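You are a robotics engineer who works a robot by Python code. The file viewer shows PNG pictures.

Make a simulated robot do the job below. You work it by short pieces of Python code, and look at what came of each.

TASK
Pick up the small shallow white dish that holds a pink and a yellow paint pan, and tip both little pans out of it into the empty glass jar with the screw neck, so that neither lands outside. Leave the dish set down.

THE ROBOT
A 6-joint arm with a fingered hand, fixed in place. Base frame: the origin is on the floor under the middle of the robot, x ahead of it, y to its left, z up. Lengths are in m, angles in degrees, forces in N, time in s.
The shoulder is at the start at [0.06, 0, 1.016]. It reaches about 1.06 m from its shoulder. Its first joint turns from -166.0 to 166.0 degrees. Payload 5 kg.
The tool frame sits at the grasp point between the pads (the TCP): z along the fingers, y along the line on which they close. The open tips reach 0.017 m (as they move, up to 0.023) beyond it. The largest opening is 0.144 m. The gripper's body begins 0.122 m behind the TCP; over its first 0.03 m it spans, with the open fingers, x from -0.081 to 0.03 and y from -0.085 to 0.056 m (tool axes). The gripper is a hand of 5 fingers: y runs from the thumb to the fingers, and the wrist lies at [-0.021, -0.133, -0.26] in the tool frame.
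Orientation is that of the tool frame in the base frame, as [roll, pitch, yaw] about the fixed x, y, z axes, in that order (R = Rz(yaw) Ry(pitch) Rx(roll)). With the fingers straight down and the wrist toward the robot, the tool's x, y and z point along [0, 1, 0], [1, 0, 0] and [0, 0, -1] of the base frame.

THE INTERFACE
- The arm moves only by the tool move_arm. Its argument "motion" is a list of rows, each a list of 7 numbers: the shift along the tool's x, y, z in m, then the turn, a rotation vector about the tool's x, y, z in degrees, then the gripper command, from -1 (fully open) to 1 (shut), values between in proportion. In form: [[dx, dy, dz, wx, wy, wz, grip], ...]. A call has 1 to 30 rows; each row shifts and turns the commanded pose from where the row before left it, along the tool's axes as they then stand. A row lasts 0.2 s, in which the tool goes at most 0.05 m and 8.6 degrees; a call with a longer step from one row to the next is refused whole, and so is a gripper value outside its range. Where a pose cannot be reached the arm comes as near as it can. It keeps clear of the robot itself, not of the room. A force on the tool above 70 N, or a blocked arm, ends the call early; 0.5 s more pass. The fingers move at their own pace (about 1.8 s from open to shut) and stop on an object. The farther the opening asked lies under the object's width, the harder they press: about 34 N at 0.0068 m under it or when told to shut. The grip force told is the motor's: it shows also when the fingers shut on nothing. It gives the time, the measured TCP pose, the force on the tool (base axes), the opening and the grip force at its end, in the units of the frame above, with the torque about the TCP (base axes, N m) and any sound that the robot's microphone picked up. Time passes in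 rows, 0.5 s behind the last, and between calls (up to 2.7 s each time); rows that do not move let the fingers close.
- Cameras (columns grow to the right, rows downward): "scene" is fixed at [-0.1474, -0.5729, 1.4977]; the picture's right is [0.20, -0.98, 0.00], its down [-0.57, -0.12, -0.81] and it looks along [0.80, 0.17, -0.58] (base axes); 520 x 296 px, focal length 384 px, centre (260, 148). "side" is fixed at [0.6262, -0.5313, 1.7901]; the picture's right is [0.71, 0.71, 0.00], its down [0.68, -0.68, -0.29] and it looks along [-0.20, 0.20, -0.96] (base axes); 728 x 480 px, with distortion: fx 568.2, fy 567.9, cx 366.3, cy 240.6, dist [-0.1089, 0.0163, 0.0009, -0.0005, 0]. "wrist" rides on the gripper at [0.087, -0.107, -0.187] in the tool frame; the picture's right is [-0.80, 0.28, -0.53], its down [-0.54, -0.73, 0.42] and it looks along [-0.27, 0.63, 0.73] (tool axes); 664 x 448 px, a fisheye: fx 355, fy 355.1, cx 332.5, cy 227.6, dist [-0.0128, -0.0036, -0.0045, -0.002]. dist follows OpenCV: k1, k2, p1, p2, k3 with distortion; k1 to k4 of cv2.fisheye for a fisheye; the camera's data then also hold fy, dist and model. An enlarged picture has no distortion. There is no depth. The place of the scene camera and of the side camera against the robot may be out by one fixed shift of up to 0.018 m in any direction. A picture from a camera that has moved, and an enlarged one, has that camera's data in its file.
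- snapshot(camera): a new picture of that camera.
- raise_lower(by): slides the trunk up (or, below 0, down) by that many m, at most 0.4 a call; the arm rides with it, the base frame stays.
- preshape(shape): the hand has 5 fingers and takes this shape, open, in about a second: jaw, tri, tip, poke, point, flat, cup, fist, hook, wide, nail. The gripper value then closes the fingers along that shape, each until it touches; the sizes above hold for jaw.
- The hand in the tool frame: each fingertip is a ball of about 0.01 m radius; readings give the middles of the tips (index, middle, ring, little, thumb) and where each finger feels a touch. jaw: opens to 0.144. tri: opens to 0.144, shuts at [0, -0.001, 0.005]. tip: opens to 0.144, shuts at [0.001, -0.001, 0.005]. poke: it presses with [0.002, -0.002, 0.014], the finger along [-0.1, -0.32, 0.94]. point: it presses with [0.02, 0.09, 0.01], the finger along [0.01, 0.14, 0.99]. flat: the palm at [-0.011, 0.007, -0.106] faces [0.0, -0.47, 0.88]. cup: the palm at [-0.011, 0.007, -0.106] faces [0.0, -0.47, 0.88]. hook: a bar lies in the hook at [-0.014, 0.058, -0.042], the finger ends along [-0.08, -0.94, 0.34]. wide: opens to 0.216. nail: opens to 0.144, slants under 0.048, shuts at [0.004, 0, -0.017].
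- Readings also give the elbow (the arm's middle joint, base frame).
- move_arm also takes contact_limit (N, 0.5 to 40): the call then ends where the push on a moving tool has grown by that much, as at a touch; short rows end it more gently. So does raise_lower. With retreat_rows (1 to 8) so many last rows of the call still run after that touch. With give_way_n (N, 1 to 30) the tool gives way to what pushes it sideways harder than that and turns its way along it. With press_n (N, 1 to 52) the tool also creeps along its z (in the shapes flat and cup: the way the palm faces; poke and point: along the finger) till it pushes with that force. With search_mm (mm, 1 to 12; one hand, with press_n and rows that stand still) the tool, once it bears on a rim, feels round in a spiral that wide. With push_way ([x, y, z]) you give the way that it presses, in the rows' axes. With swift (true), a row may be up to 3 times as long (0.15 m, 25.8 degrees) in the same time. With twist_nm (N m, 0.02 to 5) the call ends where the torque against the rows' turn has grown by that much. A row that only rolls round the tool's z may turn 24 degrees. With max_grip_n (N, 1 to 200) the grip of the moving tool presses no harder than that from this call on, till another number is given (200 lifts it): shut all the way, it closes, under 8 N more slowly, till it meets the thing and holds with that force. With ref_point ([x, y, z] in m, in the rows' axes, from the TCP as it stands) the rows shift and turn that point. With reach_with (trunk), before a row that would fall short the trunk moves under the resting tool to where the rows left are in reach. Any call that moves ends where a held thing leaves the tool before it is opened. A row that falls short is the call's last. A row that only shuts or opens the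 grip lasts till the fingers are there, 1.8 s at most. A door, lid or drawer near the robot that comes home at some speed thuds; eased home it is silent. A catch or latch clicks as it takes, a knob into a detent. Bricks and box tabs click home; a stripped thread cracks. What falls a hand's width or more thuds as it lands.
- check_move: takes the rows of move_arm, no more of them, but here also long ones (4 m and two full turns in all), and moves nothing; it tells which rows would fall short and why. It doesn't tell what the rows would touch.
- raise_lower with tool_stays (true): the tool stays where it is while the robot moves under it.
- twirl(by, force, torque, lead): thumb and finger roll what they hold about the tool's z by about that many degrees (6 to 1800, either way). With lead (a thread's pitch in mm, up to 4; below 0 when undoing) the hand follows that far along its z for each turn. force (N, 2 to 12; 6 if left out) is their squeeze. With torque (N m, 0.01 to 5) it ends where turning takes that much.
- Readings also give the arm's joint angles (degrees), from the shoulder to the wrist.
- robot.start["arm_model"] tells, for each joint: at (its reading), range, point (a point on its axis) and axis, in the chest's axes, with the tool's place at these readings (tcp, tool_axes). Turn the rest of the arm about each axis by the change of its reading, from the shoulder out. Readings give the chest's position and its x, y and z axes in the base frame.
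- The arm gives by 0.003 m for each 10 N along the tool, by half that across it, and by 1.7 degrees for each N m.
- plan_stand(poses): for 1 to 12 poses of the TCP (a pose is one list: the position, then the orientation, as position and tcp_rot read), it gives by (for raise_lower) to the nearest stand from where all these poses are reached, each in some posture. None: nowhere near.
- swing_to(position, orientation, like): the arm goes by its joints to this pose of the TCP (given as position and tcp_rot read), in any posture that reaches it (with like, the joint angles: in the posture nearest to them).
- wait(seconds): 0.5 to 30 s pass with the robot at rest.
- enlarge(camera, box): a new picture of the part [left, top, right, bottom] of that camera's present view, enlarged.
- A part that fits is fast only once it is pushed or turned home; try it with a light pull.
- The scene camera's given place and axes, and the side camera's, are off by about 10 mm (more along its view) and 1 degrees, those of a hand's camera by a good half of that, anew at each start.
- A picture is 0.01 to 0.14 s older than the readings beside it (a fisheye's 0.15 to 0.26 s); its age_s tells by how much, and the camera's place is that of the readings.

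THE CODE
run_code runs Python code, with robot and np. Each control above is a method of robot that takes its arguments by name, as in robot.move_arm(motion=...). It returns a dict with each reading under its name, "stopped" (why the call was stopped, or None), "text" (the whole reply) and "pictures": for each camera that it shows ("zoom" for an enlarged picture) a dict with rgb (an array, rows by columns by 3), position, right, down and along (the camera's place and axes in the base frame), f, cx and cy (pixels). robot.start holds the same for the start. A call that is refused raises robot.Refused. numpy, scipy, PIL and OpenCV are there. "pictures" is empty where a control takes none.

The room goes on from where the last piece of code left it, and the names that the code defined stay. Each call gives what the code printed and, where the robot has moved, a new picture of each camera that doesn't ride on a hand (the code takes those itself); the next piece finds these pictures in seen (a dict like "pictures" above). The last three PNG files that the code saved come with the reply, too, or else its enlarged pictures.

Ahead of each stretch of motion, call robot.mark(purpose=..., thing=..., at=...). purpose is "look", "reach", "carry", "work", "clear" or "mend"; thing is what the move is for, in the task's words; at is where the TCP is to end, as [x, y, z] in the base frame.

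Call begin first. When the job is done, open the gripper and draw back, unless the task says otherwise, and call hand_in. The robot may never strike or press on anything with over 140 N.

Request:
begin()

```text
The code runs in /workdir/runs/start0.
t: 0.0
position: [0.3567, -0.232, 1.1222]
tcp_rot: [-180.0, 0.0, 90.0]
wrist_force: [-0.1, 1.2, -0.9]
wrist_torque: [0.0, -0.02, -0.02]
grip_width: 0.1436
finger_force: 0.0
shape: jaw
fingertips: [[0.0084, 0.0816, 0.0048], [-0.0158, 0.0827, 0.007], [-0.0392, 0.0832, 0.0001], [-0.0612, 0.0802, -0.0267], [0.0004, -0.0837, 0.0027]]
joint angles: [57.0, -24.2, 0.0, 115.8, 9.0, 82.3, -87.1]
elbow: [0.0002, 0.0924, 1.3545]
trunk travel left (down, up): [-0.425, 0.165]
chest position: [-0.0, 0.0005, 1.0161]
chest axes: [[1.0, 0.0002, 0.0], [-0.0002, 1.0, 0.0], [0.0, 0.0, 1.0]]
at 0 s; pictures: scene, side
```

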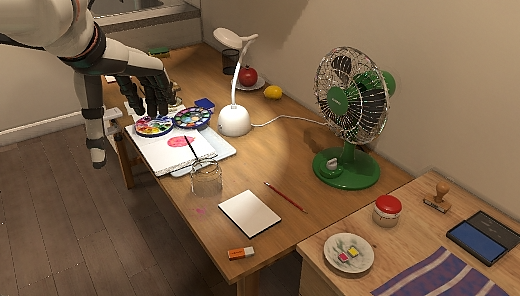

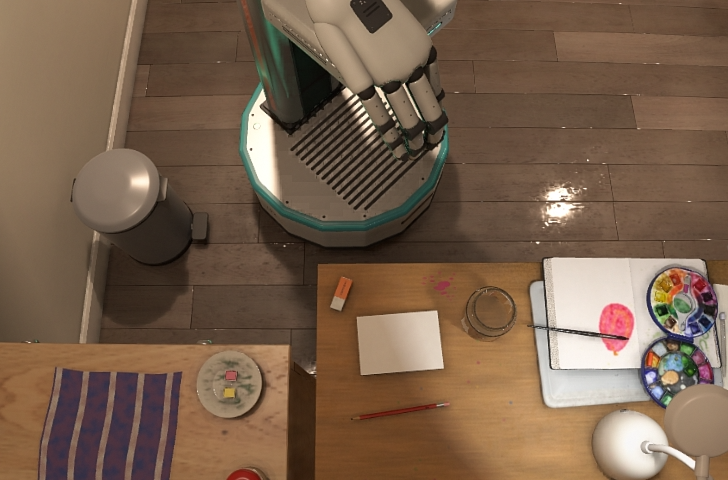

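```python
import numpy as np, cv2
from PIL import Image
print(robot.start.keys())
print(robot.start['arm_model'])
for k,v in robot.start['pictures'].items():
    print(k,{a:b for a,b in v.items() if a!='rgb'})
def sv(p,n):
    Image.fromarray(p['rgb']).save(n)
z1=robot.enlarge(camera='side',box=[180,335,280,435])
z2=robot.enlarge(camera='scene',box=[310,215,390,290])
z3=robot.enlarge(camera='scene',box=[170,140,245,210])
for z in (z1,z2,z3):
    p=z['pictures']['zoom']; print(p['rgb'].shape,{a:b for a,b in p.items() if a!='rgb'})
sv(z1['pictures']['zoom'],'a.png');sv(z2['pictures']['zoom'],'b.png');sv(z3['pictures']['zoom'],'c.png')
```

```text
dict_keys(['stopped', 'text', 't', 'position', 'tcp_rot', 'wrist_force', 'wrist_torque', 'grip_width', 'finger_force', 'shape', 'fingertips', 'joint angles', 'elbow', 'trunk travel left (down, up)', 'chest position', 'chest axes', 'pictures', 'arm_model'])
{'at': [56.97, -24.19, 0.0, 115.79, 9.01, 82.32, -87.06], 'range': [[-164.0, 164.0], [-84.0, 118.0], [0.0, 0.0], [2.0, 147.0], [-164.0, 164.0], [-164.0, 164.0], [-172.0, 172.0]], 'point': [[0.06, 0.0, -0.1714], [0.06, 0.0, 0.0002], [0.0363, 0.0364, 0.097], [0.0005, 0.0916, 0.3389], [0.0726, -0.0194, 0.3744], [0.2246, -0.2532, 0.3666], [0.2668, -0.2532, 0.3108]], 'axis': [[0.0, 0.0, -1.0], [0.8384, 0.5451, 0.0], [0.0, 0.0, 0.0], [0.8384, 0.5451, 0.0], [0.5448, -0.8381, -0.0278], [0.9916, 0.0438, 0.1216], [0.6023, 0.0, -0.7983]], 'slides': [False, False, False, False, False, False, False], 'tcp': [0.3581, -0.2318, 0.1065], 'tool_axes': [[0.0005, 1.0, 0.0004], [1.0, -0.0005, 0.0006], [0.0006, 0.0004, -1.0]]}
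scene {'position': array([-0.1474, -0.5729,  1.4977]), 'right': array([ 0.2036, -0.9791,  0.    ]), 'down': array([-0.5688, -0.1183, -0.8139]), 'along': array([ 0.7969,  0.1657, -0.581 ]), 'f': 383.5, 'cx': 260.0, 'cy': 148.0, 'age_s': 0.024}
wrist {'position': array([ 0.251 , -0.1434,  1.3095]), 'right': array([ 0.2827, -0.7973,  0.5334]), 'down': array([-0.7257, -0.5414, -0.4246]), 'along': array([ 0.6272, -0.267 , -0.7317]), 'f': 355.0, 'cx': 332.5, 'cy': 227.6, 'fy': 355.1, 'dist': array([-0.0128, -0.0036, -0.0045, -0.002 ]), 'model': 'fisheye', 'age_s': 0.165}
side {'position': array([ 0.6262, -0.5313,  1.7901]), 'right': array([0.7079, 0.7063, 0.    ]), 'down': array([ 0.6761, -0.6777, -0.2892]), 'along': array([-0.2042,  0.2047, -0.9573]), 'f': 568.2, 'cx': 366.3, 'cy': 240.6, 'fy': 567.9, 'dist': array([-0.1089,  0.0163,  0.0009, -0.0005,  0.    ]), 'model': 'radial', 'age_s': 0.026}
(479, 728, 3) {'position': array([ 0.6262, -0.5313,  1.7901]), 'right': array([0.7079, 0.7063, 0.    ]), 'down': array([ 0.6761, -0.6777, -0.2892]), 'along': array([-0.2042,  0.2047, -0.9573]), 'f': 2610.7, 'cx': 1001.4, 'cy': -436.1, 'age_s': 0.026}
(296, 520, 3) {'position': array([-0.1474, -0.5729,  1.4977]), 'right': array([ 0.2036, -0.9791,  0.    ]), 'down': array([-0.5688, -0.1183, -0.8139]), 'along': array([ 0.7969,  0.1657, -0.581 ]), 'f': 1513.7, 'cx': -95.2, 'cy': -264.4, 'age_s': 0.024}
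(296, 520, 3) {'position': array([-0.1474, -0.5729,  1.4977]), 'right': array([ 0.2036, -0.9791,  0.    ]), 'down': array([-0.5688, -0.1183, -0.8139]), 'along': array([ 0.7969,  0.1657, -0.581 ]), 'f': 1621.8, 'cx': 482.0, 'cy': 33.8, 'age_s': 0.024}
at 0 s; pictures: a.png, b.png, c.png
```

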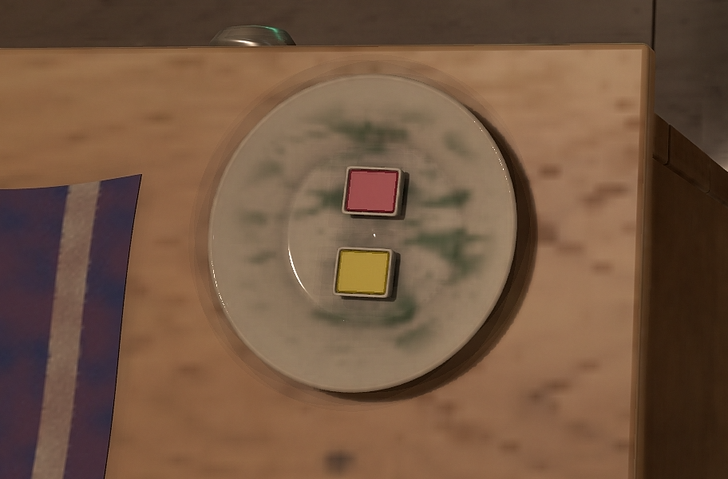

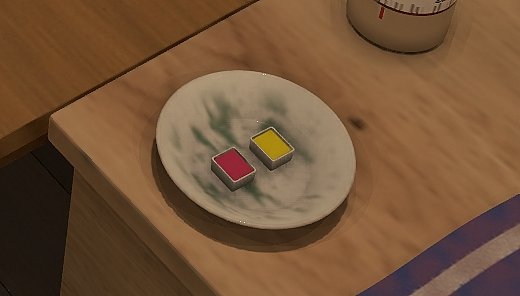

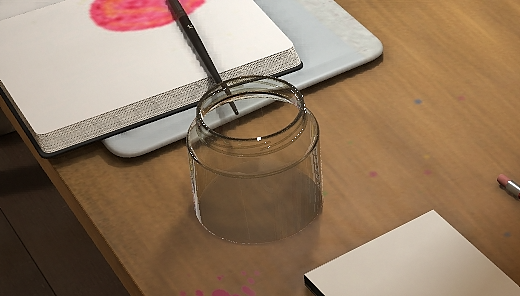

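```python
z4=robot.enlarge(camera='side',box=[450,275,530,350])
w=robot.snapshot(camera='wrist')
sv(z4['pictures']['zoom'],'d.png');sv(w['pictures']['wrist'],'w.png')
sc=robot.start['pictures']['scene']; sd=robot.start['pictures']['side']
Image.fromarray(sc['rgb']).resize((1560,888),Image.LANCZOS).save('sc.png')
Z1,Z2,Z3,Z4=[z['pictures']['zoom'] for z in (z1,z2,z3,z4)]
print({a:b for a,b in Z4.items() if a!='rgb'})
```

```text
{'position': array([ 0.6262, -0.5313,  1.7901]), 'right': array([0.7079, 0.7063, 0.    ]), 'down': array([ 0.6761, -0.6777, -0.2892]), 'along': array([-0.2042,  0.2047, -0.9573]), 'f': 3568.0, 'cx': -420.5, 'cy': -217.0, 'age_s': 0.026}
at 0 s; pictures: d.png, w.png, sc.png
```

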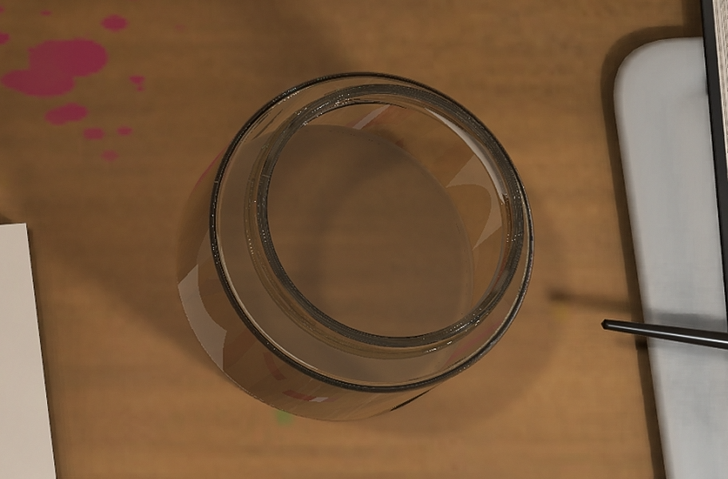

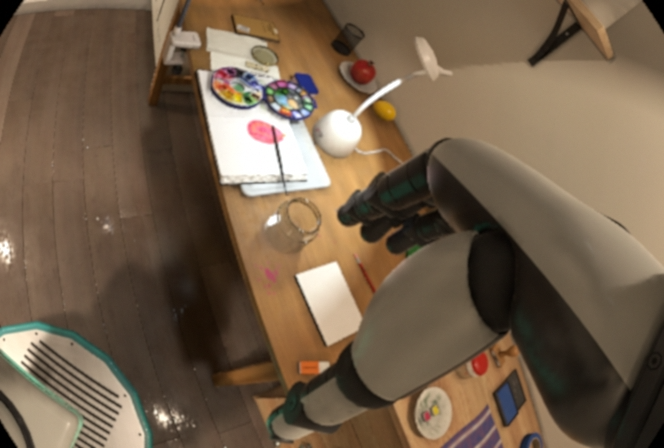

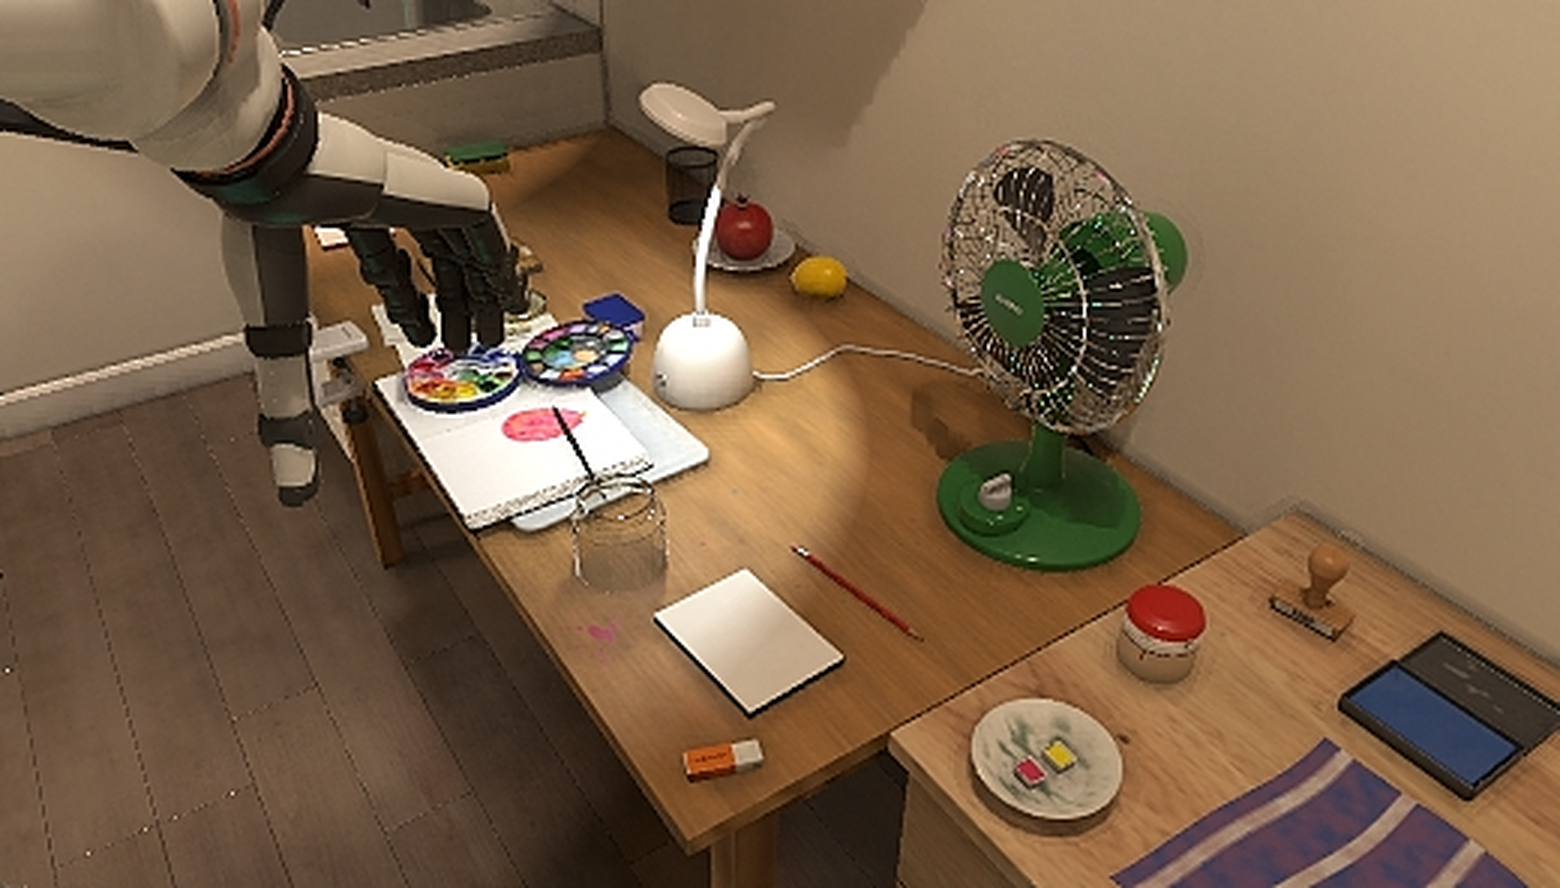

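```python
z5=robot.enlarge(camera='wrist',box=[395,375,475,448]); Z5=z5['pictures']['zoom']
z6=robot.enlarge(camera='wrist',box=[250,180,340,270]); Z6=z6['pictures']['zoom']
sv(Z5,'a.png'); sv(Z6,'b.png')
print({a:b for a,b in Z5.items() if a!='rgb'});print({a:b for a,b in Z6.items() if a!='rgb'})
def ray(p,u,v):
    if p.get('model')=='fisheye':
        K=np.array([[p['f'],0,p['cx']],[0,p['fy'],p['cy']],[0,0,1.]])
        x,y=cv2.fisheye.undistortPoints(np.array([[[u,v]]],float),K,np.array(p['dist'],float))[0,0]
    elif p.get('model')=='radial':
        K=np.array([[p['f'],0,p['cx']],[0,p['fy'],p['cy']],[0,0,1.]])
        x,y=cv2.undistortPoints(np.array([[[u,v]]],float),K,np.array(p['dist'],float))[0,0]
    else:
        x,y=(u-p['cx'])/p['f'],(v-p['cy'])/p['f']
    d=np.array(p['along'])+x*np.array(p['right'])+y*np.array(p['down'])
    return np.array(p['position']),d/np.linalg.norm(d)
def proj(p,P):
    P=np.atleast_2d(np.array(P,float))-np.array(p['position'])
    C=np.c_[P@p['right'],P@p['down'],P@p['along']]
    if p.get('model')=='fisheye':
        K=np.array([[p['f'],0,p['cx']],[0,p['fy'],p['cy']],[0,0,1.]])
        return cv2.fisheye.projectPoints(C[None],np.zeros(3),np.zeros(3),K,np.array(p['dist'],float))[0][0]
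    if p.get('model')=='radial':
        K=np.array([[p['f'],0,p['cx']],[0,p['fy'],p['cy']],[0,0,1.]])
        return cv2.projectPoints(C,np.zeros(3),np.zeros(3),K,np.array(p['dist'],float))[0][:,0]
    return np.c_[p['cx']+p['f']*C[:,0]/C[:,2],p['cy']+p['f']*C[:,1]/C[:,2]]
def tri(*obs):
    A=np.zeros((3,3));b=np.zeros(3);rs=[ray(*o) for o in obs]
    for o,d in rs:
        M=np.eye(3)-np.outer(d,d);A+=M;b+=M@o
    X=np.linalg.solve(A,b)
    return X.round(4),[round(float(np.linalg.norm(np.cross(X-o,d))),4) for o,d in rs]
def onz(p,u,v,z):
    o,d=ray(p,u,v);return o+d*(z-o[2])/d[2]
print('pink',tri((Z1,372,190),(Z2,233,163)))
print('yellow',tri((Z1,363,271),(Z2,272,144)))
print('cab corner',tri((Z1,650,47),(Z2,50,117)))
print('jar mouth',tri((Z4,392,214),(Z3,251,109)))
print('desk corner',tri((sd,318,264),(sc,229.5,280)))
```

```text
{'position': array([ 0.251 , -0.1434,  1.3095]), 'right': array([ 0.2827, -0.7973,  0.5334]), 'down': array([-0.7257, -0.5414, -0.4246]), 'along': array([ 0.6272, -0.267 , -0.7317]), 'f': 2019.3, 'cx': -366.0, 'cy': -903.3, 'age_s': 0.165}
{'position': array([ 0.251 , -0.1434,  1.3095]), 'right': array([ 0.2827, -0.7973,  0.5334]), 'down': array([-0.7257, -0.5414, -0.4246]), 'along': array([ 0.6272, -0.267 , -0.7317]), 'f': 2477.0, 'cx': 600.2, 'cy': 350.7, 'age_s': 0.165}
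pink (array([ 0.4246, -0.6464,  0.8171]), [0.0063, 0.0063])
yellow (array([ 0.4436, -0.6676,  0.8158]), [0.0063, 0.0063])
cab corner (array([ 0.4543, -0.5411,  0.7955]), [0.0057, 0.0057])
jar mouth (array([ 0.6633, -0.2497,  0.8207]), [0.0043, 0.0043])
desk corner (array([ 0.3686, -0.3994,  0.7382]), [0.0053, 0.0053])
at 0 s; pictures: a.png, b.png
```

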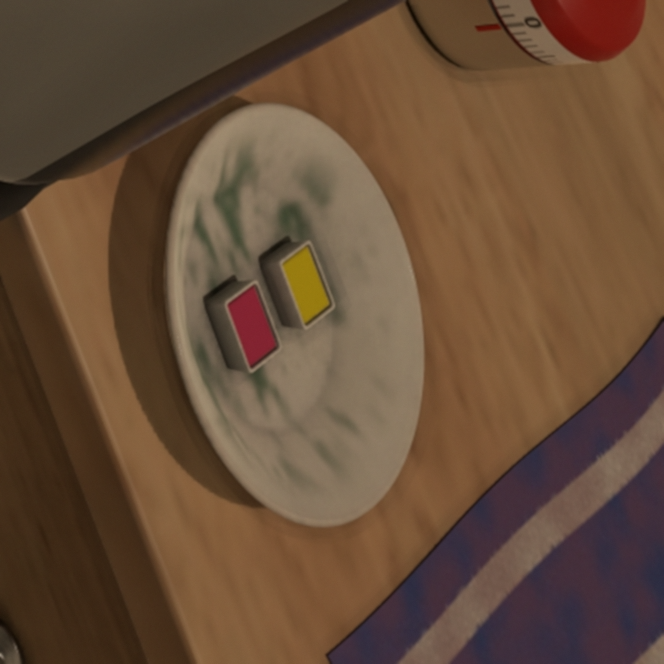

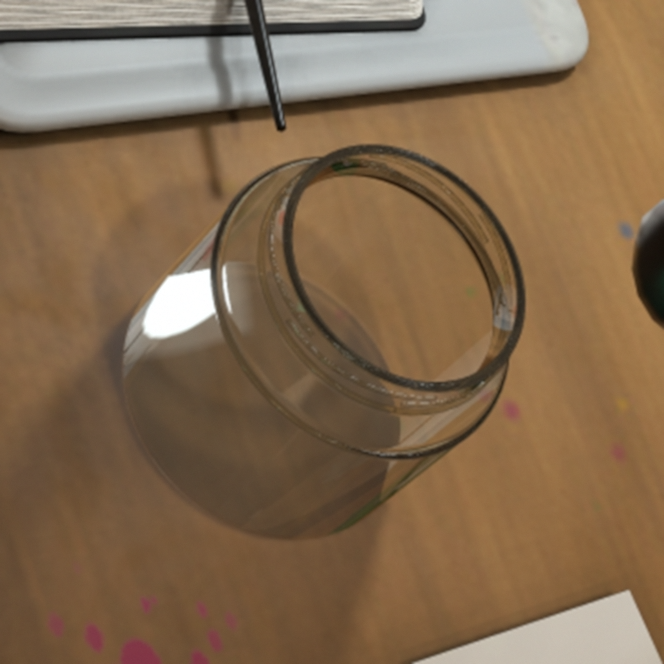

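```python
from scipy.spatial.transform import Rotation as Rot
pts={'pink':[(Z1,372,190),(Z2,233,163),(Z5,252,325)],
'yellow':[(Z1,363,271),(Z2,272,144),(Z5,307,284)],
'jar':[(Z4,392,214),(Z3,251,109),(Z6,404,268)],
'brush':[(Z4,604,325),(Z3,237,114),(Z6,282,128)]}
for k,o in pts.items():
    print(k,tri(*o),'| sd-w',tri(o[0],o[2]),'| sc-w',tri(o[1],o[2]))
za=robot.enlarge(camera='side',box=[350,70,470,175]); ZA=za['pictures']['zoom']
zb=robot.enlarge(camera='scene',box=[65,60,200,180]); ZB=zb['pictures']['zoom']
st=robot.start
def Rm(rpy): return Rot.from_euler('xyz',rpy,degrees=True).as_matrix()
tips=np.array(st['position'])+np.array(st['fingertips'])@Rm(st['tcp_rot']).T
def draw(p,P,name,rad=None,scale=1,col=(0,255,0)):
    im=cv2.resize(p['rgb'],None,fx=scale,fy=scale,interpolation=cv2.INTER_CUBIC).copy()
    for X,uv in zip(np.atleast_2d(P),proj(p,P)):
        r=1 if rad is None else rad*p['f']/np.linalg.norm(X-p['position'])*scale
        cv2.circle(im,tuple(int(round((a+.5)*scale-.5)) for a in uv),int(round(r)),col,1,cv2.LINE_AA)
    Image.fromarray(im).save(name)
draw(ZA,tips,'a.png',0.01); draw(ZB,tips,'b.png',0.01,2); draw(w['pictures']['wrist'],tips,'c.png',0.01,2)
```

```text
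pink (array([ 0.4207, -0.6466,  0.8157]), [0.0072, 0.0074, 0.0067]) | sd-w (array([ 0.4196, -0.6557,  0.8036]), [0.0025, 0.0025]) | sc-w (array([ 0.4129, -0.6379,  0.8259]), [0.0029, 0.0029])
yellow (array([ 0.4395, -0.668 ,  0.815 ]), [0.0072, 0.0074, 0.0068]) | sd-w (array([ 0.4387, -0.6772,  0.8035]), [0.0028, 0.0028]) | sc-w (array([ 0.431 , -0.6588,  0.8255]), [0.0027, 0.0027])
jar (array([ 0.6579, -0.2553,  0.8252]), [0.0059, 0.0076, 0.0085]) | sd-w (array([ 0.6609, -0.2589,  0.8197]), [0.0058, 0.0058]) | sc-w (array([ 0.6352, -0.2568,  0.8451]), [0.0003, 0.0003])
brush (array([ 0.7247, -0.2188,  0.7645]), [0.0058, 0.0089, 0.0085]) | sd-w (array([ 0.7281, -0.2228,  0.76  ]), [0.0054, 0.0054]) | sc-w (array([ 0.6971, -0.2218,  0.7889]), [0.0017, 0.0017])
at 0 s; pictures: a.png, b.png, c.png
```

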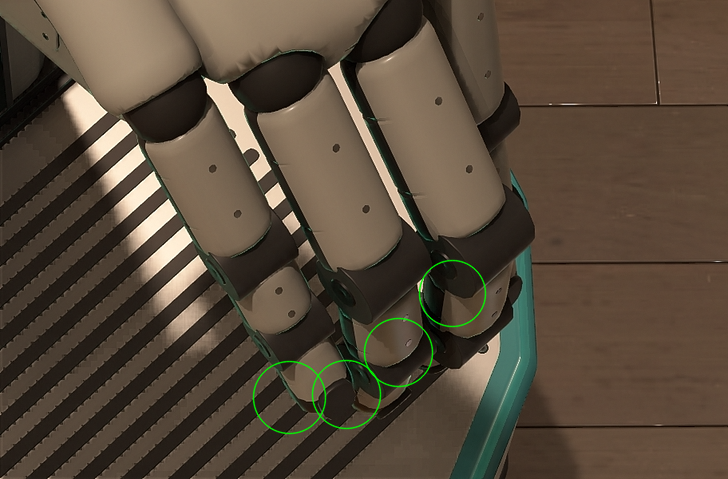

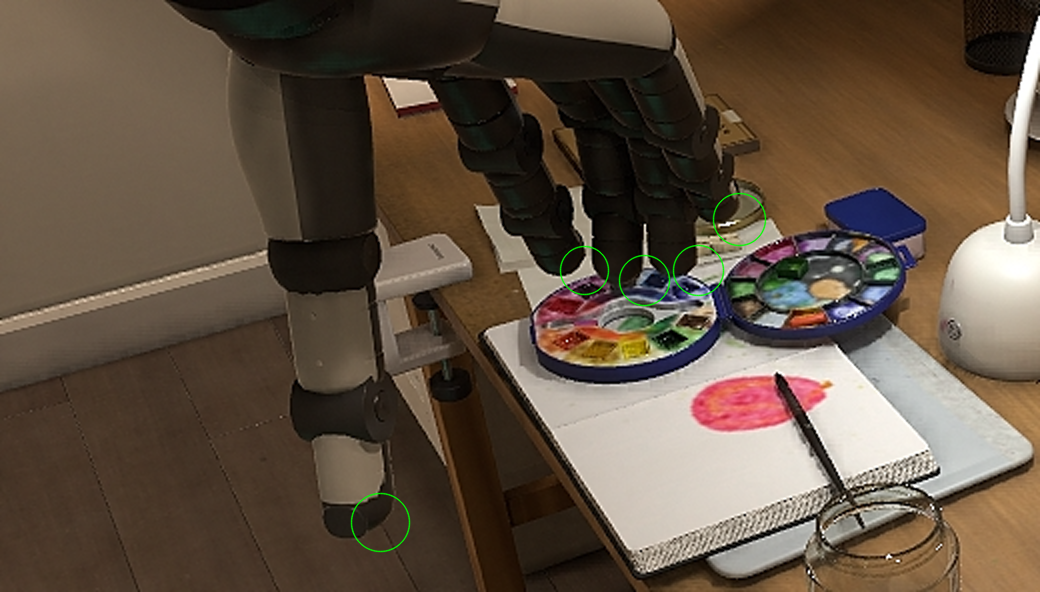

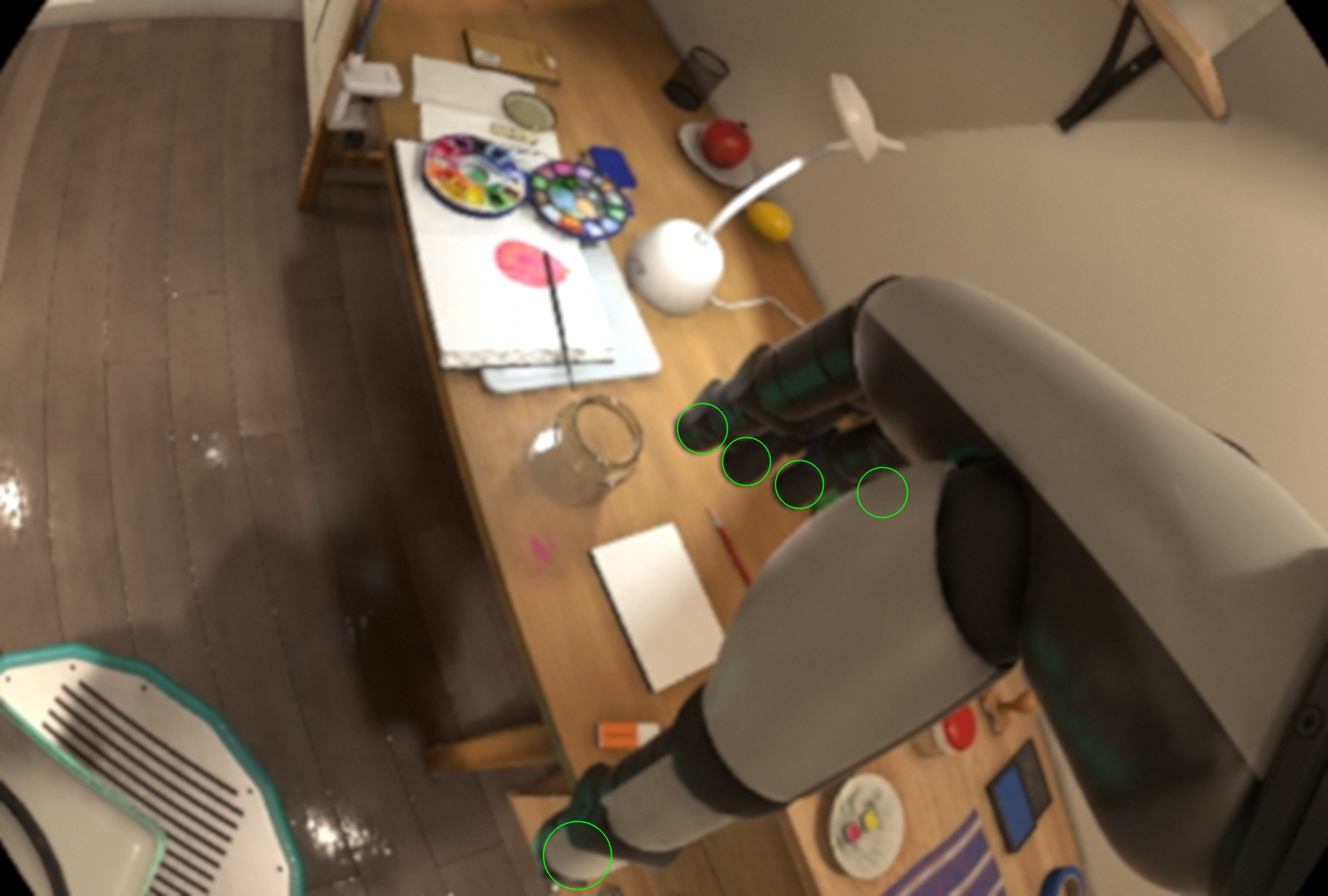

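```python
from scipy.optimize import least_squares
am=st['arm_model']; q0=np.array(am['at']); PT=np.array(am['point']); AX=np.array(am['axis']); RG=np.array(am['range'])
J=[0,1,3,4,5,6]
T0=np.eye(4);T0[:3,:3]=Rm(st['tcp_rot']);T0[:3,3]=np.array(st['position'])-np.array(st['chest position'])
def fk(q,chest=np.array(st['chest position']),allp=False):
    T=np.eye(4);ps=[]
    for j in J:
        ps.append(T[:3,:3]@PT[j]+T[:3,3]+chest)
        R=Rot.from_rotvec(AX[j]/np.linalg.norm(AX[j])*np.radians(q[j]-q0[j])).as_matrix()
        A=np.eye(4);A[:3,:3]=R;A[:3,3]=PT[j]-R@PT[j];T=T@A
    T=T@T0;T[:3,3]+=chest
    return (T,np.array(ps)) if allp else T
def ik(p,R,qi,chest=np.array(st['chest position'])):
    def f(x):
        q=np.zeros(7);q[J]=x;T=fk(q,chest)
        return np.r_[T[:3,3]-p,0.2*Rot.from_matrix(T[:3,:3].T@R).as_rotvec()]
    r=least_squares(f,np.clip(np.array(qi)[J],RG[J,0]+.01,RG[J,1]-.01),bounds=(RG[J,0],RG[J,1]),x_scale=50)
    q=np.zeros(7);q[J]=r.x
    return q,np.linalg.norm(r.fun)
def Ryaw(y,tilt=0): return Rm([180,0,y])@Rot.from_euler('y',-tilt,degrees=True).as_matrix()
print(Ryaw(90,60).round(2))
def path_ik(p0,R0,p1,R1,q,n=12):
    rv=Rot.from_matrix(R0.T@R1).as_rotvec();out=[]
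    for s in np.linspace(0,1,n+1)[1:]:
        q,e=ik(p0+(p1-p0)*s,R0@Rot.from_rotvec(rv*s).as_matrix(),q);out.append((q,e))
    return out
D=np.array([0.43,-0.66,0.815]); p0=np.array(st['position']);R0=Rm(st['tcp_rot'])
np.set_printoptions(suppress=True,precision=4,linewidth=160)
for y in [132,110,90,60,30,0,-25,-48]:
    o=path_ik(p0,R0,D,Ryaw(y),q0); print(y,o[-1][0].round(0),round(max(e for _,e in o),4))
Jm=np.array([0.657,-0.256,0.825])
for y in [110,90,70,45,20,0,-20]:
  for t in [0,40,75,-40,-75]:
    R=Ryaw(y,t); p=Jm+[0,0,.02]-R@np.array([0.057*(1 if t>=0 else -1),0,0])
    o=path_ik(p0,R0,p,R,q0,6); print(y,t,o[-1][0].round(0),round(max(e for _,e in o),4))
```

```text
[[ 0.    1.   -0.  ]
 [ 0.5  -0.   -0.87]
 [-0.87  0.   -0.5 ]]
132 [  70.   79.    0.   12.   -5.  118. -149.] 0.0288
110 [  71.   79.    0.   12.    2.  109. -126.] 0.0012
90 [  71.   58.    0.   51.   18.   75. -107.] 0.0
60 [ 68.  46.   0.  73.  27.  43. -75.] 0.0
30 [ 63.  40.   0.  82.  -1.  24. -13.] 0.0
0 [ 57.  41.   0.  80. -48.  38.  52.] 0.0
-25 [ 53.  47.   0.  70. -59.  61.  70.] 0.0
-48 [ 51.  57.   0.  52. -64.  87.  75.] 0.0
110 0 [ 37.  38.   0.  82.  29.  55. -98.] 0.0
110 40 [  25.   18.    0.  112.  112.    5. -172.] 0.0051
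110 75 [ 12.  22.   0. 129.  41. -60. -77.] 0.0
110 -40 [ 40.  49.   0.  68.  22.  98. -93.] 0.0
110 -75 [ 44.  89.   0.  12.  14. 146. -85.] 0.0016
90 0 [ 36.  30.   0.  94.  33.  37. -77.] 0.0
90 40 [  18.   19.    0.  112. -100.   21.   50.] 0.0
90 75 [   3.   29.    0.  117. -138.   68.   51.] 0.0
90 -40 [ 40.  39.   0.  86.  40.  74. -81.] 0.0
90 -75 [ 47.  60.   0.  66.  40. 110. -81.] 0.0
70 0 [ 33.  24.   0. 103.  20.  21. -39.] 0.0
70 40 [ 12.  24.   0. 105. -88.  43.  42.] 0.0
70 75 [  -1.   39.    0.  100. -119.   82.   33.] 0.0
70 -40 [ 39.  30.   0. 101.  60.  53. -72.] 0.0
70 -75 [ 48.  47.   0.  91.  63.  89. -83.] 0.0
45 0 [ 26.  20.   0. 110. -43.  22.  46.] 0.0
45 40 [  9.  33.   0.  91. -82.  71.  38.] 0.0
45 75 [  -0.   54.    0.   71. -111.  108.   11.] 0.0
45 -40 [ 33.  21.   0. 114.  93.  26. -71.] 0.0
45 -75 [ 45.  35.   0. 115.  98.  72. -93.] 0.0
20 0 [ 18.  21.   0. 108. -62.  44.  78.] 0.0
20 40 [  8.  44.   0.  72. -82. 100.  33.] 0.0
20 75 [   4.   86.    0.   12. -138.  154.  -41.] 0.0024
20 -40 [  26.   19.    0.  117.  164.    9. -112.] 0.016
20 -75 [  34.   27.    0.  130.  144.   67. -110.] 0.0
0 0 [ 13.  25.   0. 102. -64.  63.  89.] 0.0
0 40 [ 10.  55.   0.  53. -89. 126.  25.] 0.0
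0 75 [   6.   79.    0.   21. -139.  164.  -39.] 0.052
0 -40 [  15.   20.    0.  115. -103.   31.  165.] 0.0
0 -75 [  26.   29.    0.  133.  164.   74. -120.] 0.0291
-20 0 [ 11.  31.   0.  93. -63.  82.  95.] 0.0
-20 40 [  13.   67.    0.   31. -112.  164.    2.] 0.0061
-20 75 [  10.   71.    0.   31. -125.  164.  -24.] 0.1024
-20 -40 [  9.  26.   0. 107. -89.  53. 157.] 0.0
-20 -75 [  25.   36.    0.  132.  164.   92. -126.] 0.0883
at 0 s; pictures: none, as the robot has not moved
```

```python
W0=w['pictures']['wrist']
print('fan base',onz(sc,346,168,0.75),'timer',onz(sc,388,203,0.86),'lamp base',onz(sc,234,125,0.76))
print('lamp head',tri((sc,227,37),(sd,700,418),(W0,427,55)))
def rows_from(poses,grips,p,R):
    rows=[]
    for (p1,R1),g in zip(poses,np.broadcast_to(grips,len(poses))):
        rows.append([*map(float,R.T@(p1-p)),*map(float,np.degrees(Rot.from_matrix(R.T@R1).as_rotvec())),float(g)])
        p,R=p1,R1
    return rows
def ease(n,a=0.25):
    t=(np.arange(n)+.5)/n; v=np.minimum(1,np.minimum(t,1-t)/a); v=np.sin(v*np.pi/2); return np.cumsum(v)/v.sum()
def bez(P,s):
    P=[np.array(x,float) for x in P]
    while len(P)>1: P=[a+(b-a)*s for a,b in zip(P[:-1],P[1:])]
    return P[0]
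def simq(poses,q,verbose=True):
    out=[]
    for p,R in poses:
        q,e=ik(p,R,q); out.append(np.r_[q,e*1000])
    out=np.array(out)
    if verbose: print(out.round(0))
    return out
pre=np.array([0.428,-0.657,0.93])
poses=[(bez([p0,[0.40,-0.50,1.10],[0.425,-0.645,1.03],pre],s),Ryaw(90+(-48-90)*s)) for s in ease(24)]
simq(poses,q0)
rows=rows_from(poses,-1,p0,R0)
print(np.abs(np.array(rows)).max(0))
print(robot.check_move(motion=rows)['text'])
```

```text
fan base [ 0.8275 -0.6449  0.75  ] timer [ 0.5685 -0.7356  0.86  ] lamp base [ 0.9854 -0.2414  0.76  ]
lamp head (array([ 0.9158, -0.261 ,  1.1086]), [0.0079, 0.0048, 0.0086])
[[ 57. -24.   0. 115.   9.  82. -86.   0.]
 [ 58. -22.   0. 115.   9.  80. -84.   0.]
 [ 59. -20.   0. 113.   9.  77. -80.   0.]
 [ 59. -17.   0. 111.   9.  72. -75.   0.]
 [ 60. -14.   0. 109.   9.  68. -68.   0.]
 [ 60. -11.   0. 107.   7.  63. -59.   0.]
 [ 60.  -7.   0. 105.   4.  59. -50.   0.]
 [ 59.  -4.   0. 102.   1.  55. -40.   0.]
 [ 59.  -1.   0. 100.  -4.  52. -29.   0.]
 [ 58.   3.   0.  97. -10.  50. -18.   0.]
 [ 57.   6.   0.  94. -17.  49.  -6.   0.]
 [ 57.  10.   0.  91. -24.  50.   5.   0.]
 [ 56.  14.   0.  88. -31.  52.  16.   0.]
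 [ 55.  17.   0.  85. -37.  54.  25.   0.]
 [ 54.  21.   0.  81. -43.  58.  33.   0.]
 [ 53.  25.   0.  77. -48.  63.  40.   0.]
 [ 53.  29.   0.  72. -52.  68.  46.   0.]
 [ 52.  34.   0.  68. -56.  74.  51.   0.]
 [ 52.  38.   0.  63. -59.  80.  55.   0.]
 [ 51.  42.   0.  57. -62.  86.  58.   0.]
 [ 51.  46.   0.  53. -64.  91.  60.   0.]
 [ 51.  49.   0.  49. -66.  95.  61.   0.]
 [ 51.  51.   0.  46. -67.  98.  62.   0.]
 [ 51.  52.   0.  45. -68.  99.  62.   0.]]
[0.0314 0.0228 0.0135 0.     0.     7.0189 1.    ]
every row is in reach
fingertips at the last pose, as now bent (base frame): [[0.375, -0.718, 0.925], [0.358, -0.7, 0.924], [0.342, -0.683, 0.93], [0.329, -0.665, 0.956], [0.491, -0.601, 0.927]]
at 0 s; pictures: scene, side
```

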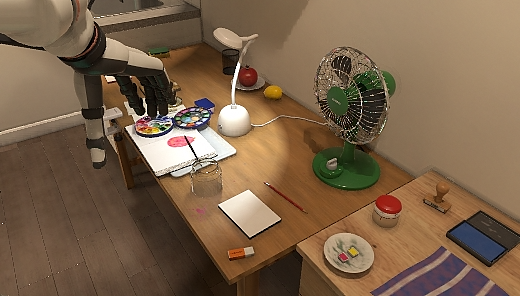

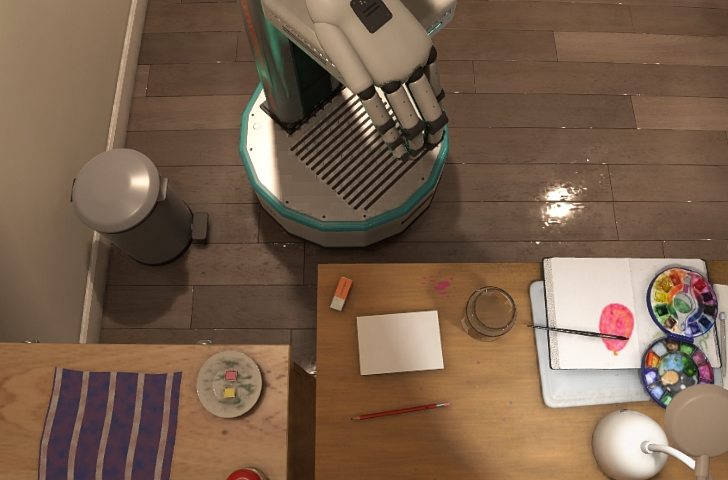

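```python
def enl(c,b): return robot.enlarge(camera=c,box=b)['pictures']['zoom']
W0a=enl('wrist',[250,240,390,380]); W0b=enl('wrist',[440,335,552,447]); W0c=enl('wrist',[200,80,340,220])
SDa=enl('side',[310,255,480,435]); SCa=enl('scene',[185,170,315,270]); SCb=enl('scene',[290,170,520,296])
robot.mark(purpose='reach',thing='small shallow white dish',at=[0.428,-0.657,0.82])
r=robot.preshape(shape='tri'); print(r['text'])
rows=rows_from(poses,-1,p0,R0)
r=robot.move_arm(motion=rows); print(r['text'])
W1=robot.snapshot(camera='wrist')['pictures']['wrist']; r1=r
Image.fromarray(W1['rgb']).resize((1328,896),Image.LANCZOS).save('w.png')
```

```text
t: 0.9
position: [0.3565, -0.2321, 1.1224]
tcp_rot: [179.9, 0.0, 89.9]
wrist_force: [-0.3, 0.4, 0.6]
wrist_torque: [-0.02, -0.02, 0.01]
grip_width: 0.1419
finger_force: 0.0
shape: tri
fingertips: [[0.0128, 0.0808, 0.0053], [-0.0129, 0.0815, 0.0057], [-0.0359, -0.0097, -0.0766], [-0.0517, -0.0124, -0.0805], [0.0004, -0.0837, 0.0027]]
joint angles: [57.0, -24.3, 0.0, 115.8, 9.0, 82.3, -87.0]
elbow: [0.0002, 0.0924, 1.3545]
trunk travel left (down, up): [-0.425, 0.165]
chest position: [-0.0001, 0.0005, 1.0161]
chest axes: [[1.0, 0.0, 0.0001], [0.0, 1.0, 0.0], [-0.0001, 0.0, 1.0]]
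t: 6.2
position: [0.4309, -0.6567, 0.9288]
tcp_rot: [-179.8, 0.1, -47.9]
wrist_force: [0.1, 0.1, -0.3]
wrist_torque: [0.02, 0.01, 0.07]
grip_width: 0.1419
finger_force: 0.0
shape: tri
fingertips: [[0.0128, 0.0808, 0.0053], [-0.0122, 0.0819, 0.0062], [-0.0344, -0.01, -0.0793], [-0.0514, -0.0113, -0.0881], [0.0004, -0.0837, 0.0027]]
joint angles: [50.5, 51.6, 0.0, 45.7, -67.6, 99.1, 62.0]
elbow: [0.2532, -0.2324, 1.2061]
joints allow a turn about the tool's z of: [10.0, -150.0]
trunk travel left (down, up): [-0.425, 0.165]
chest position: [0.0015, -0.0012, 1.0155]
chest axes: [[1.0, 0.0, -0.0009], [0.0, 1.0, 0.0014], [0.0009, -0.0014, 1.0]]
at 6 s; pictures: scene, side, w.png
```

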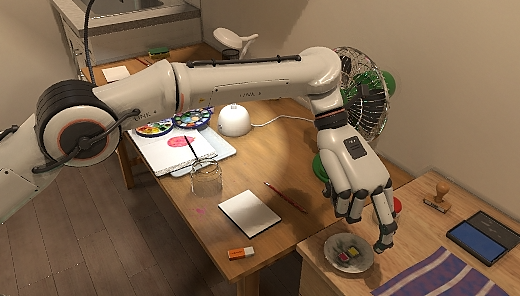

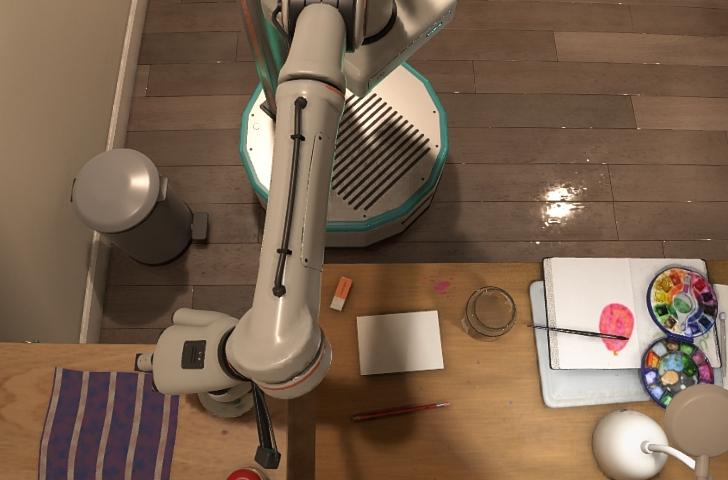

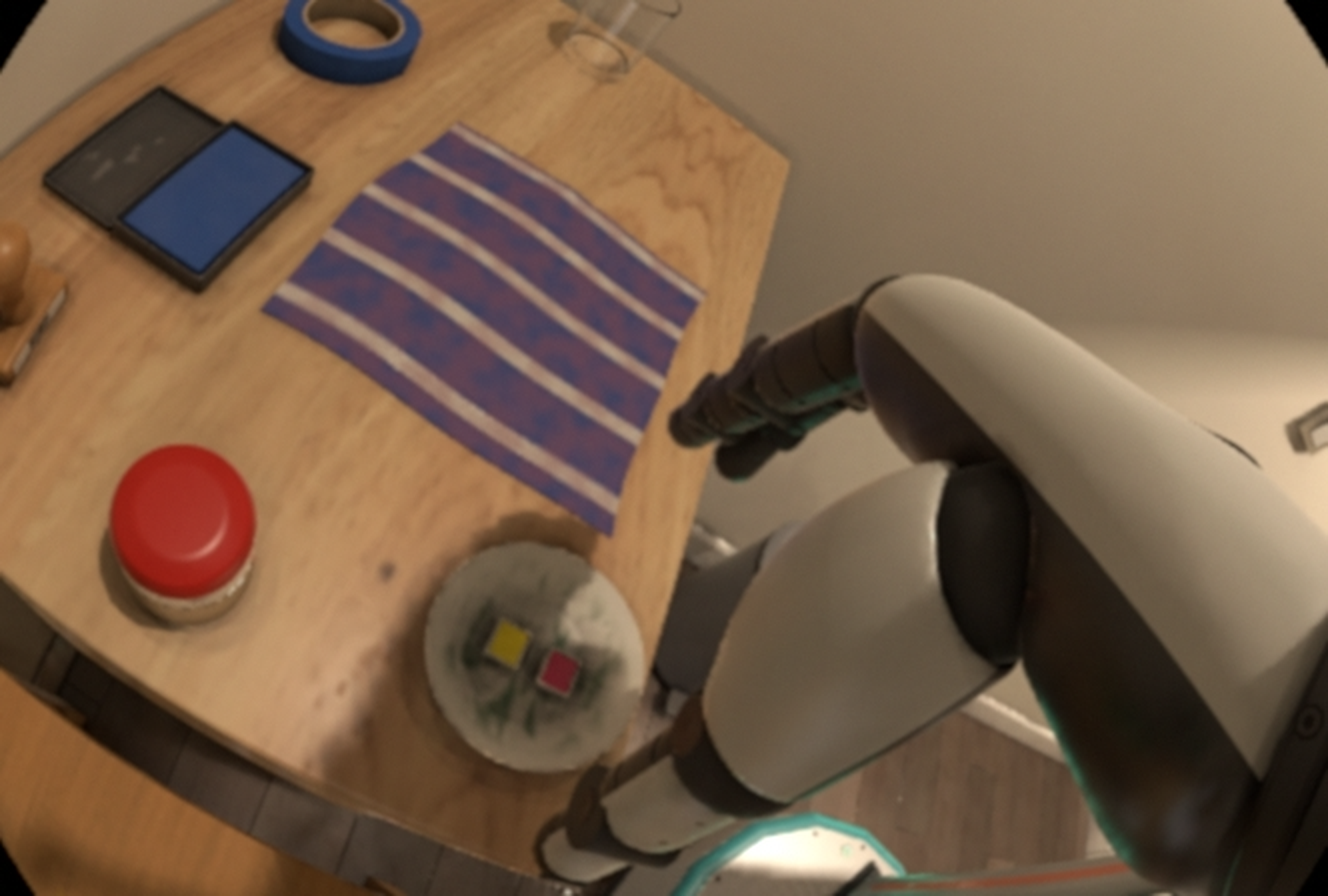

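```python
W1a=enl('wrist',[180,245,340,405]); W1g=enl('wrist',[260,0,360,60]); W1b=enl('wrist',[0,20,200,220])
sv(W1a,'a.png'); sv(W1g,'b.png'); sv(W1b,'c.png')
print({a:b for a,b in W1a.items() if a!='rgb'})
```

```text
{'position': array([ 0.5701, -0.6523,  1.1172]), 'right': array([-0.7458,  0.3999,  0.5328]), 'down': array([ 0.1755,  0.8895, -0.4219]), 'along': array([-0.6427, -0.2212, -0.7335]), 'f': 1222.2, 'cx': 628.9, 'cy': -60.2, 'age_s': 0.157}
at 6 s; pictures: a.png, b.png, c.png
```

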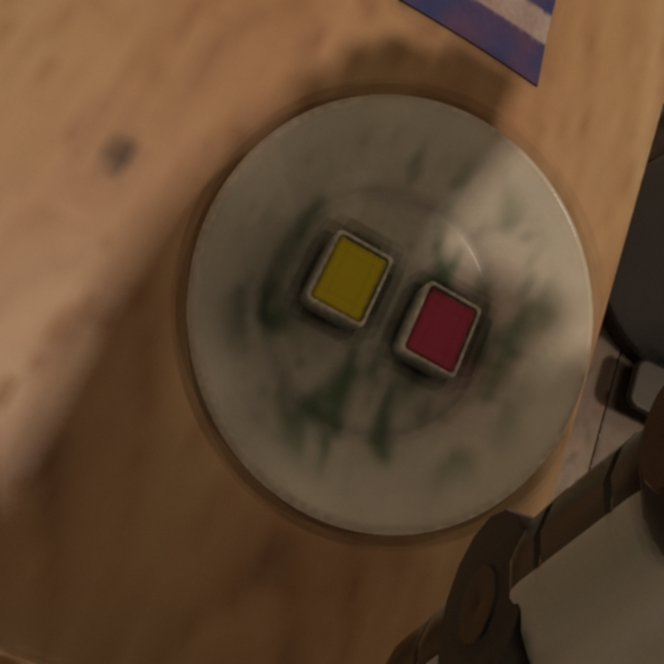

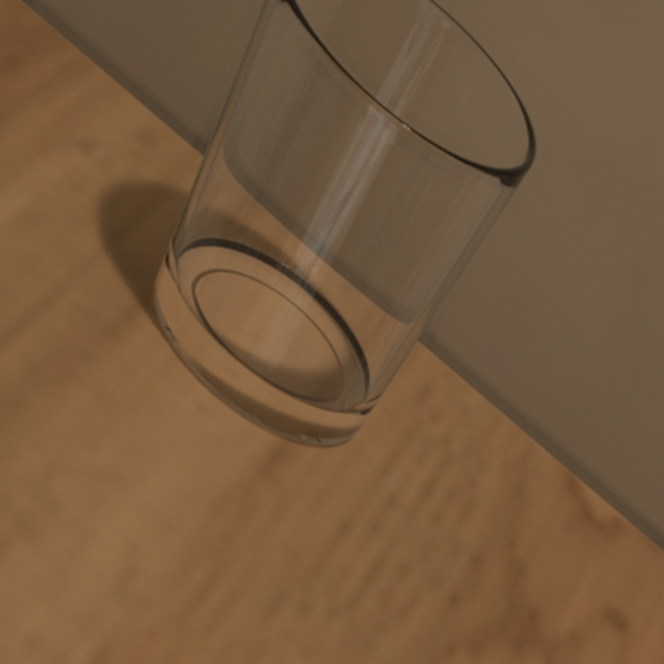

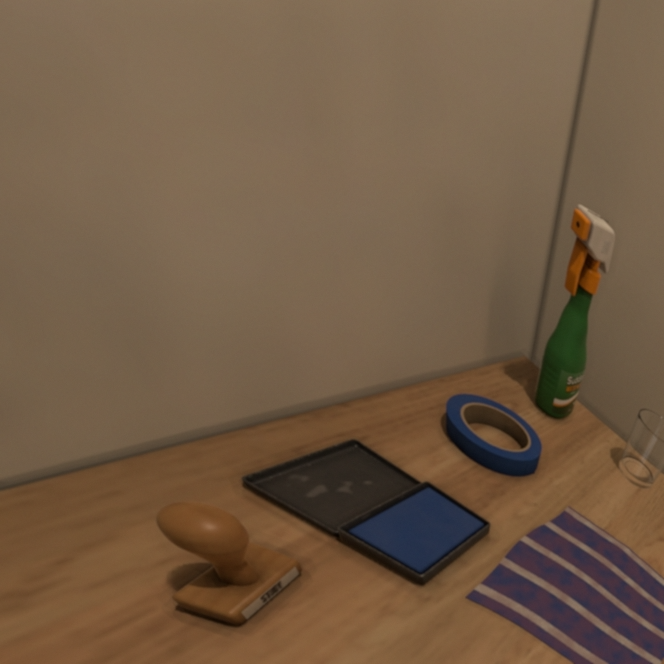

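```python
sv(W0b,'a.png'); Image.fromarray(SCb['rgb']).resize((1040,592),Image.LANCZOS).save('b.png'); sv(W0a,'c.png')
```

```text
at 6 s; pictures: a.png, b.png, c.png
```

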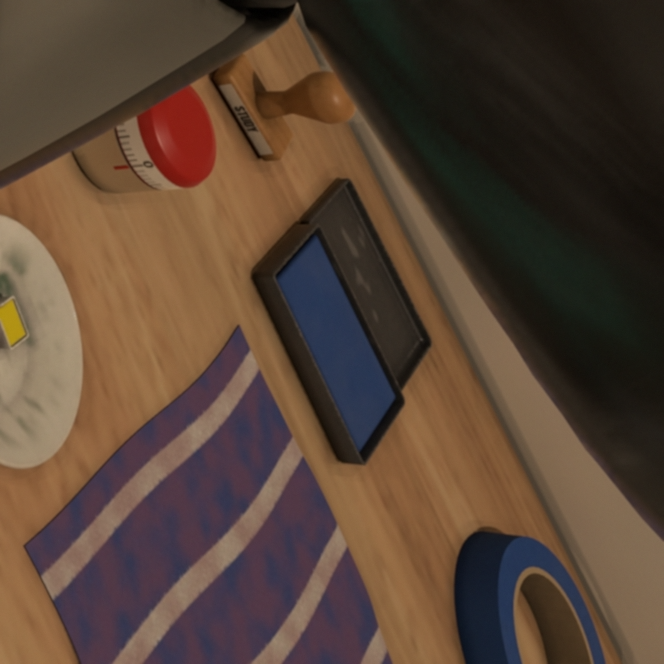

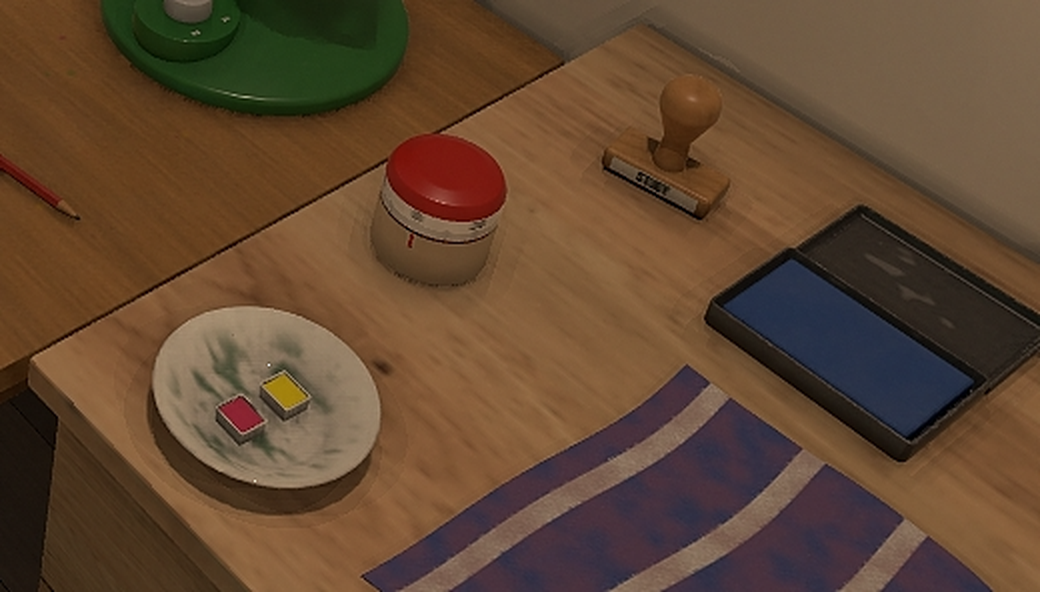

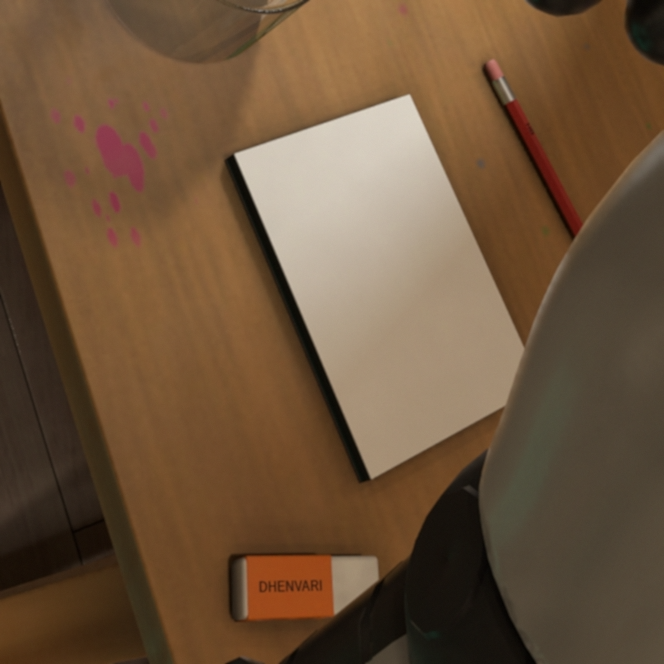

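```python
sv(SDa,'a.png'); Image.fromarray(SCa['rgb']).resize((1040,592),Image.LANCZOS).save('b.png'); sv(W0c,'c.png')
```

```text
at 6 s; pictures: a.png, b.png, c.png
```

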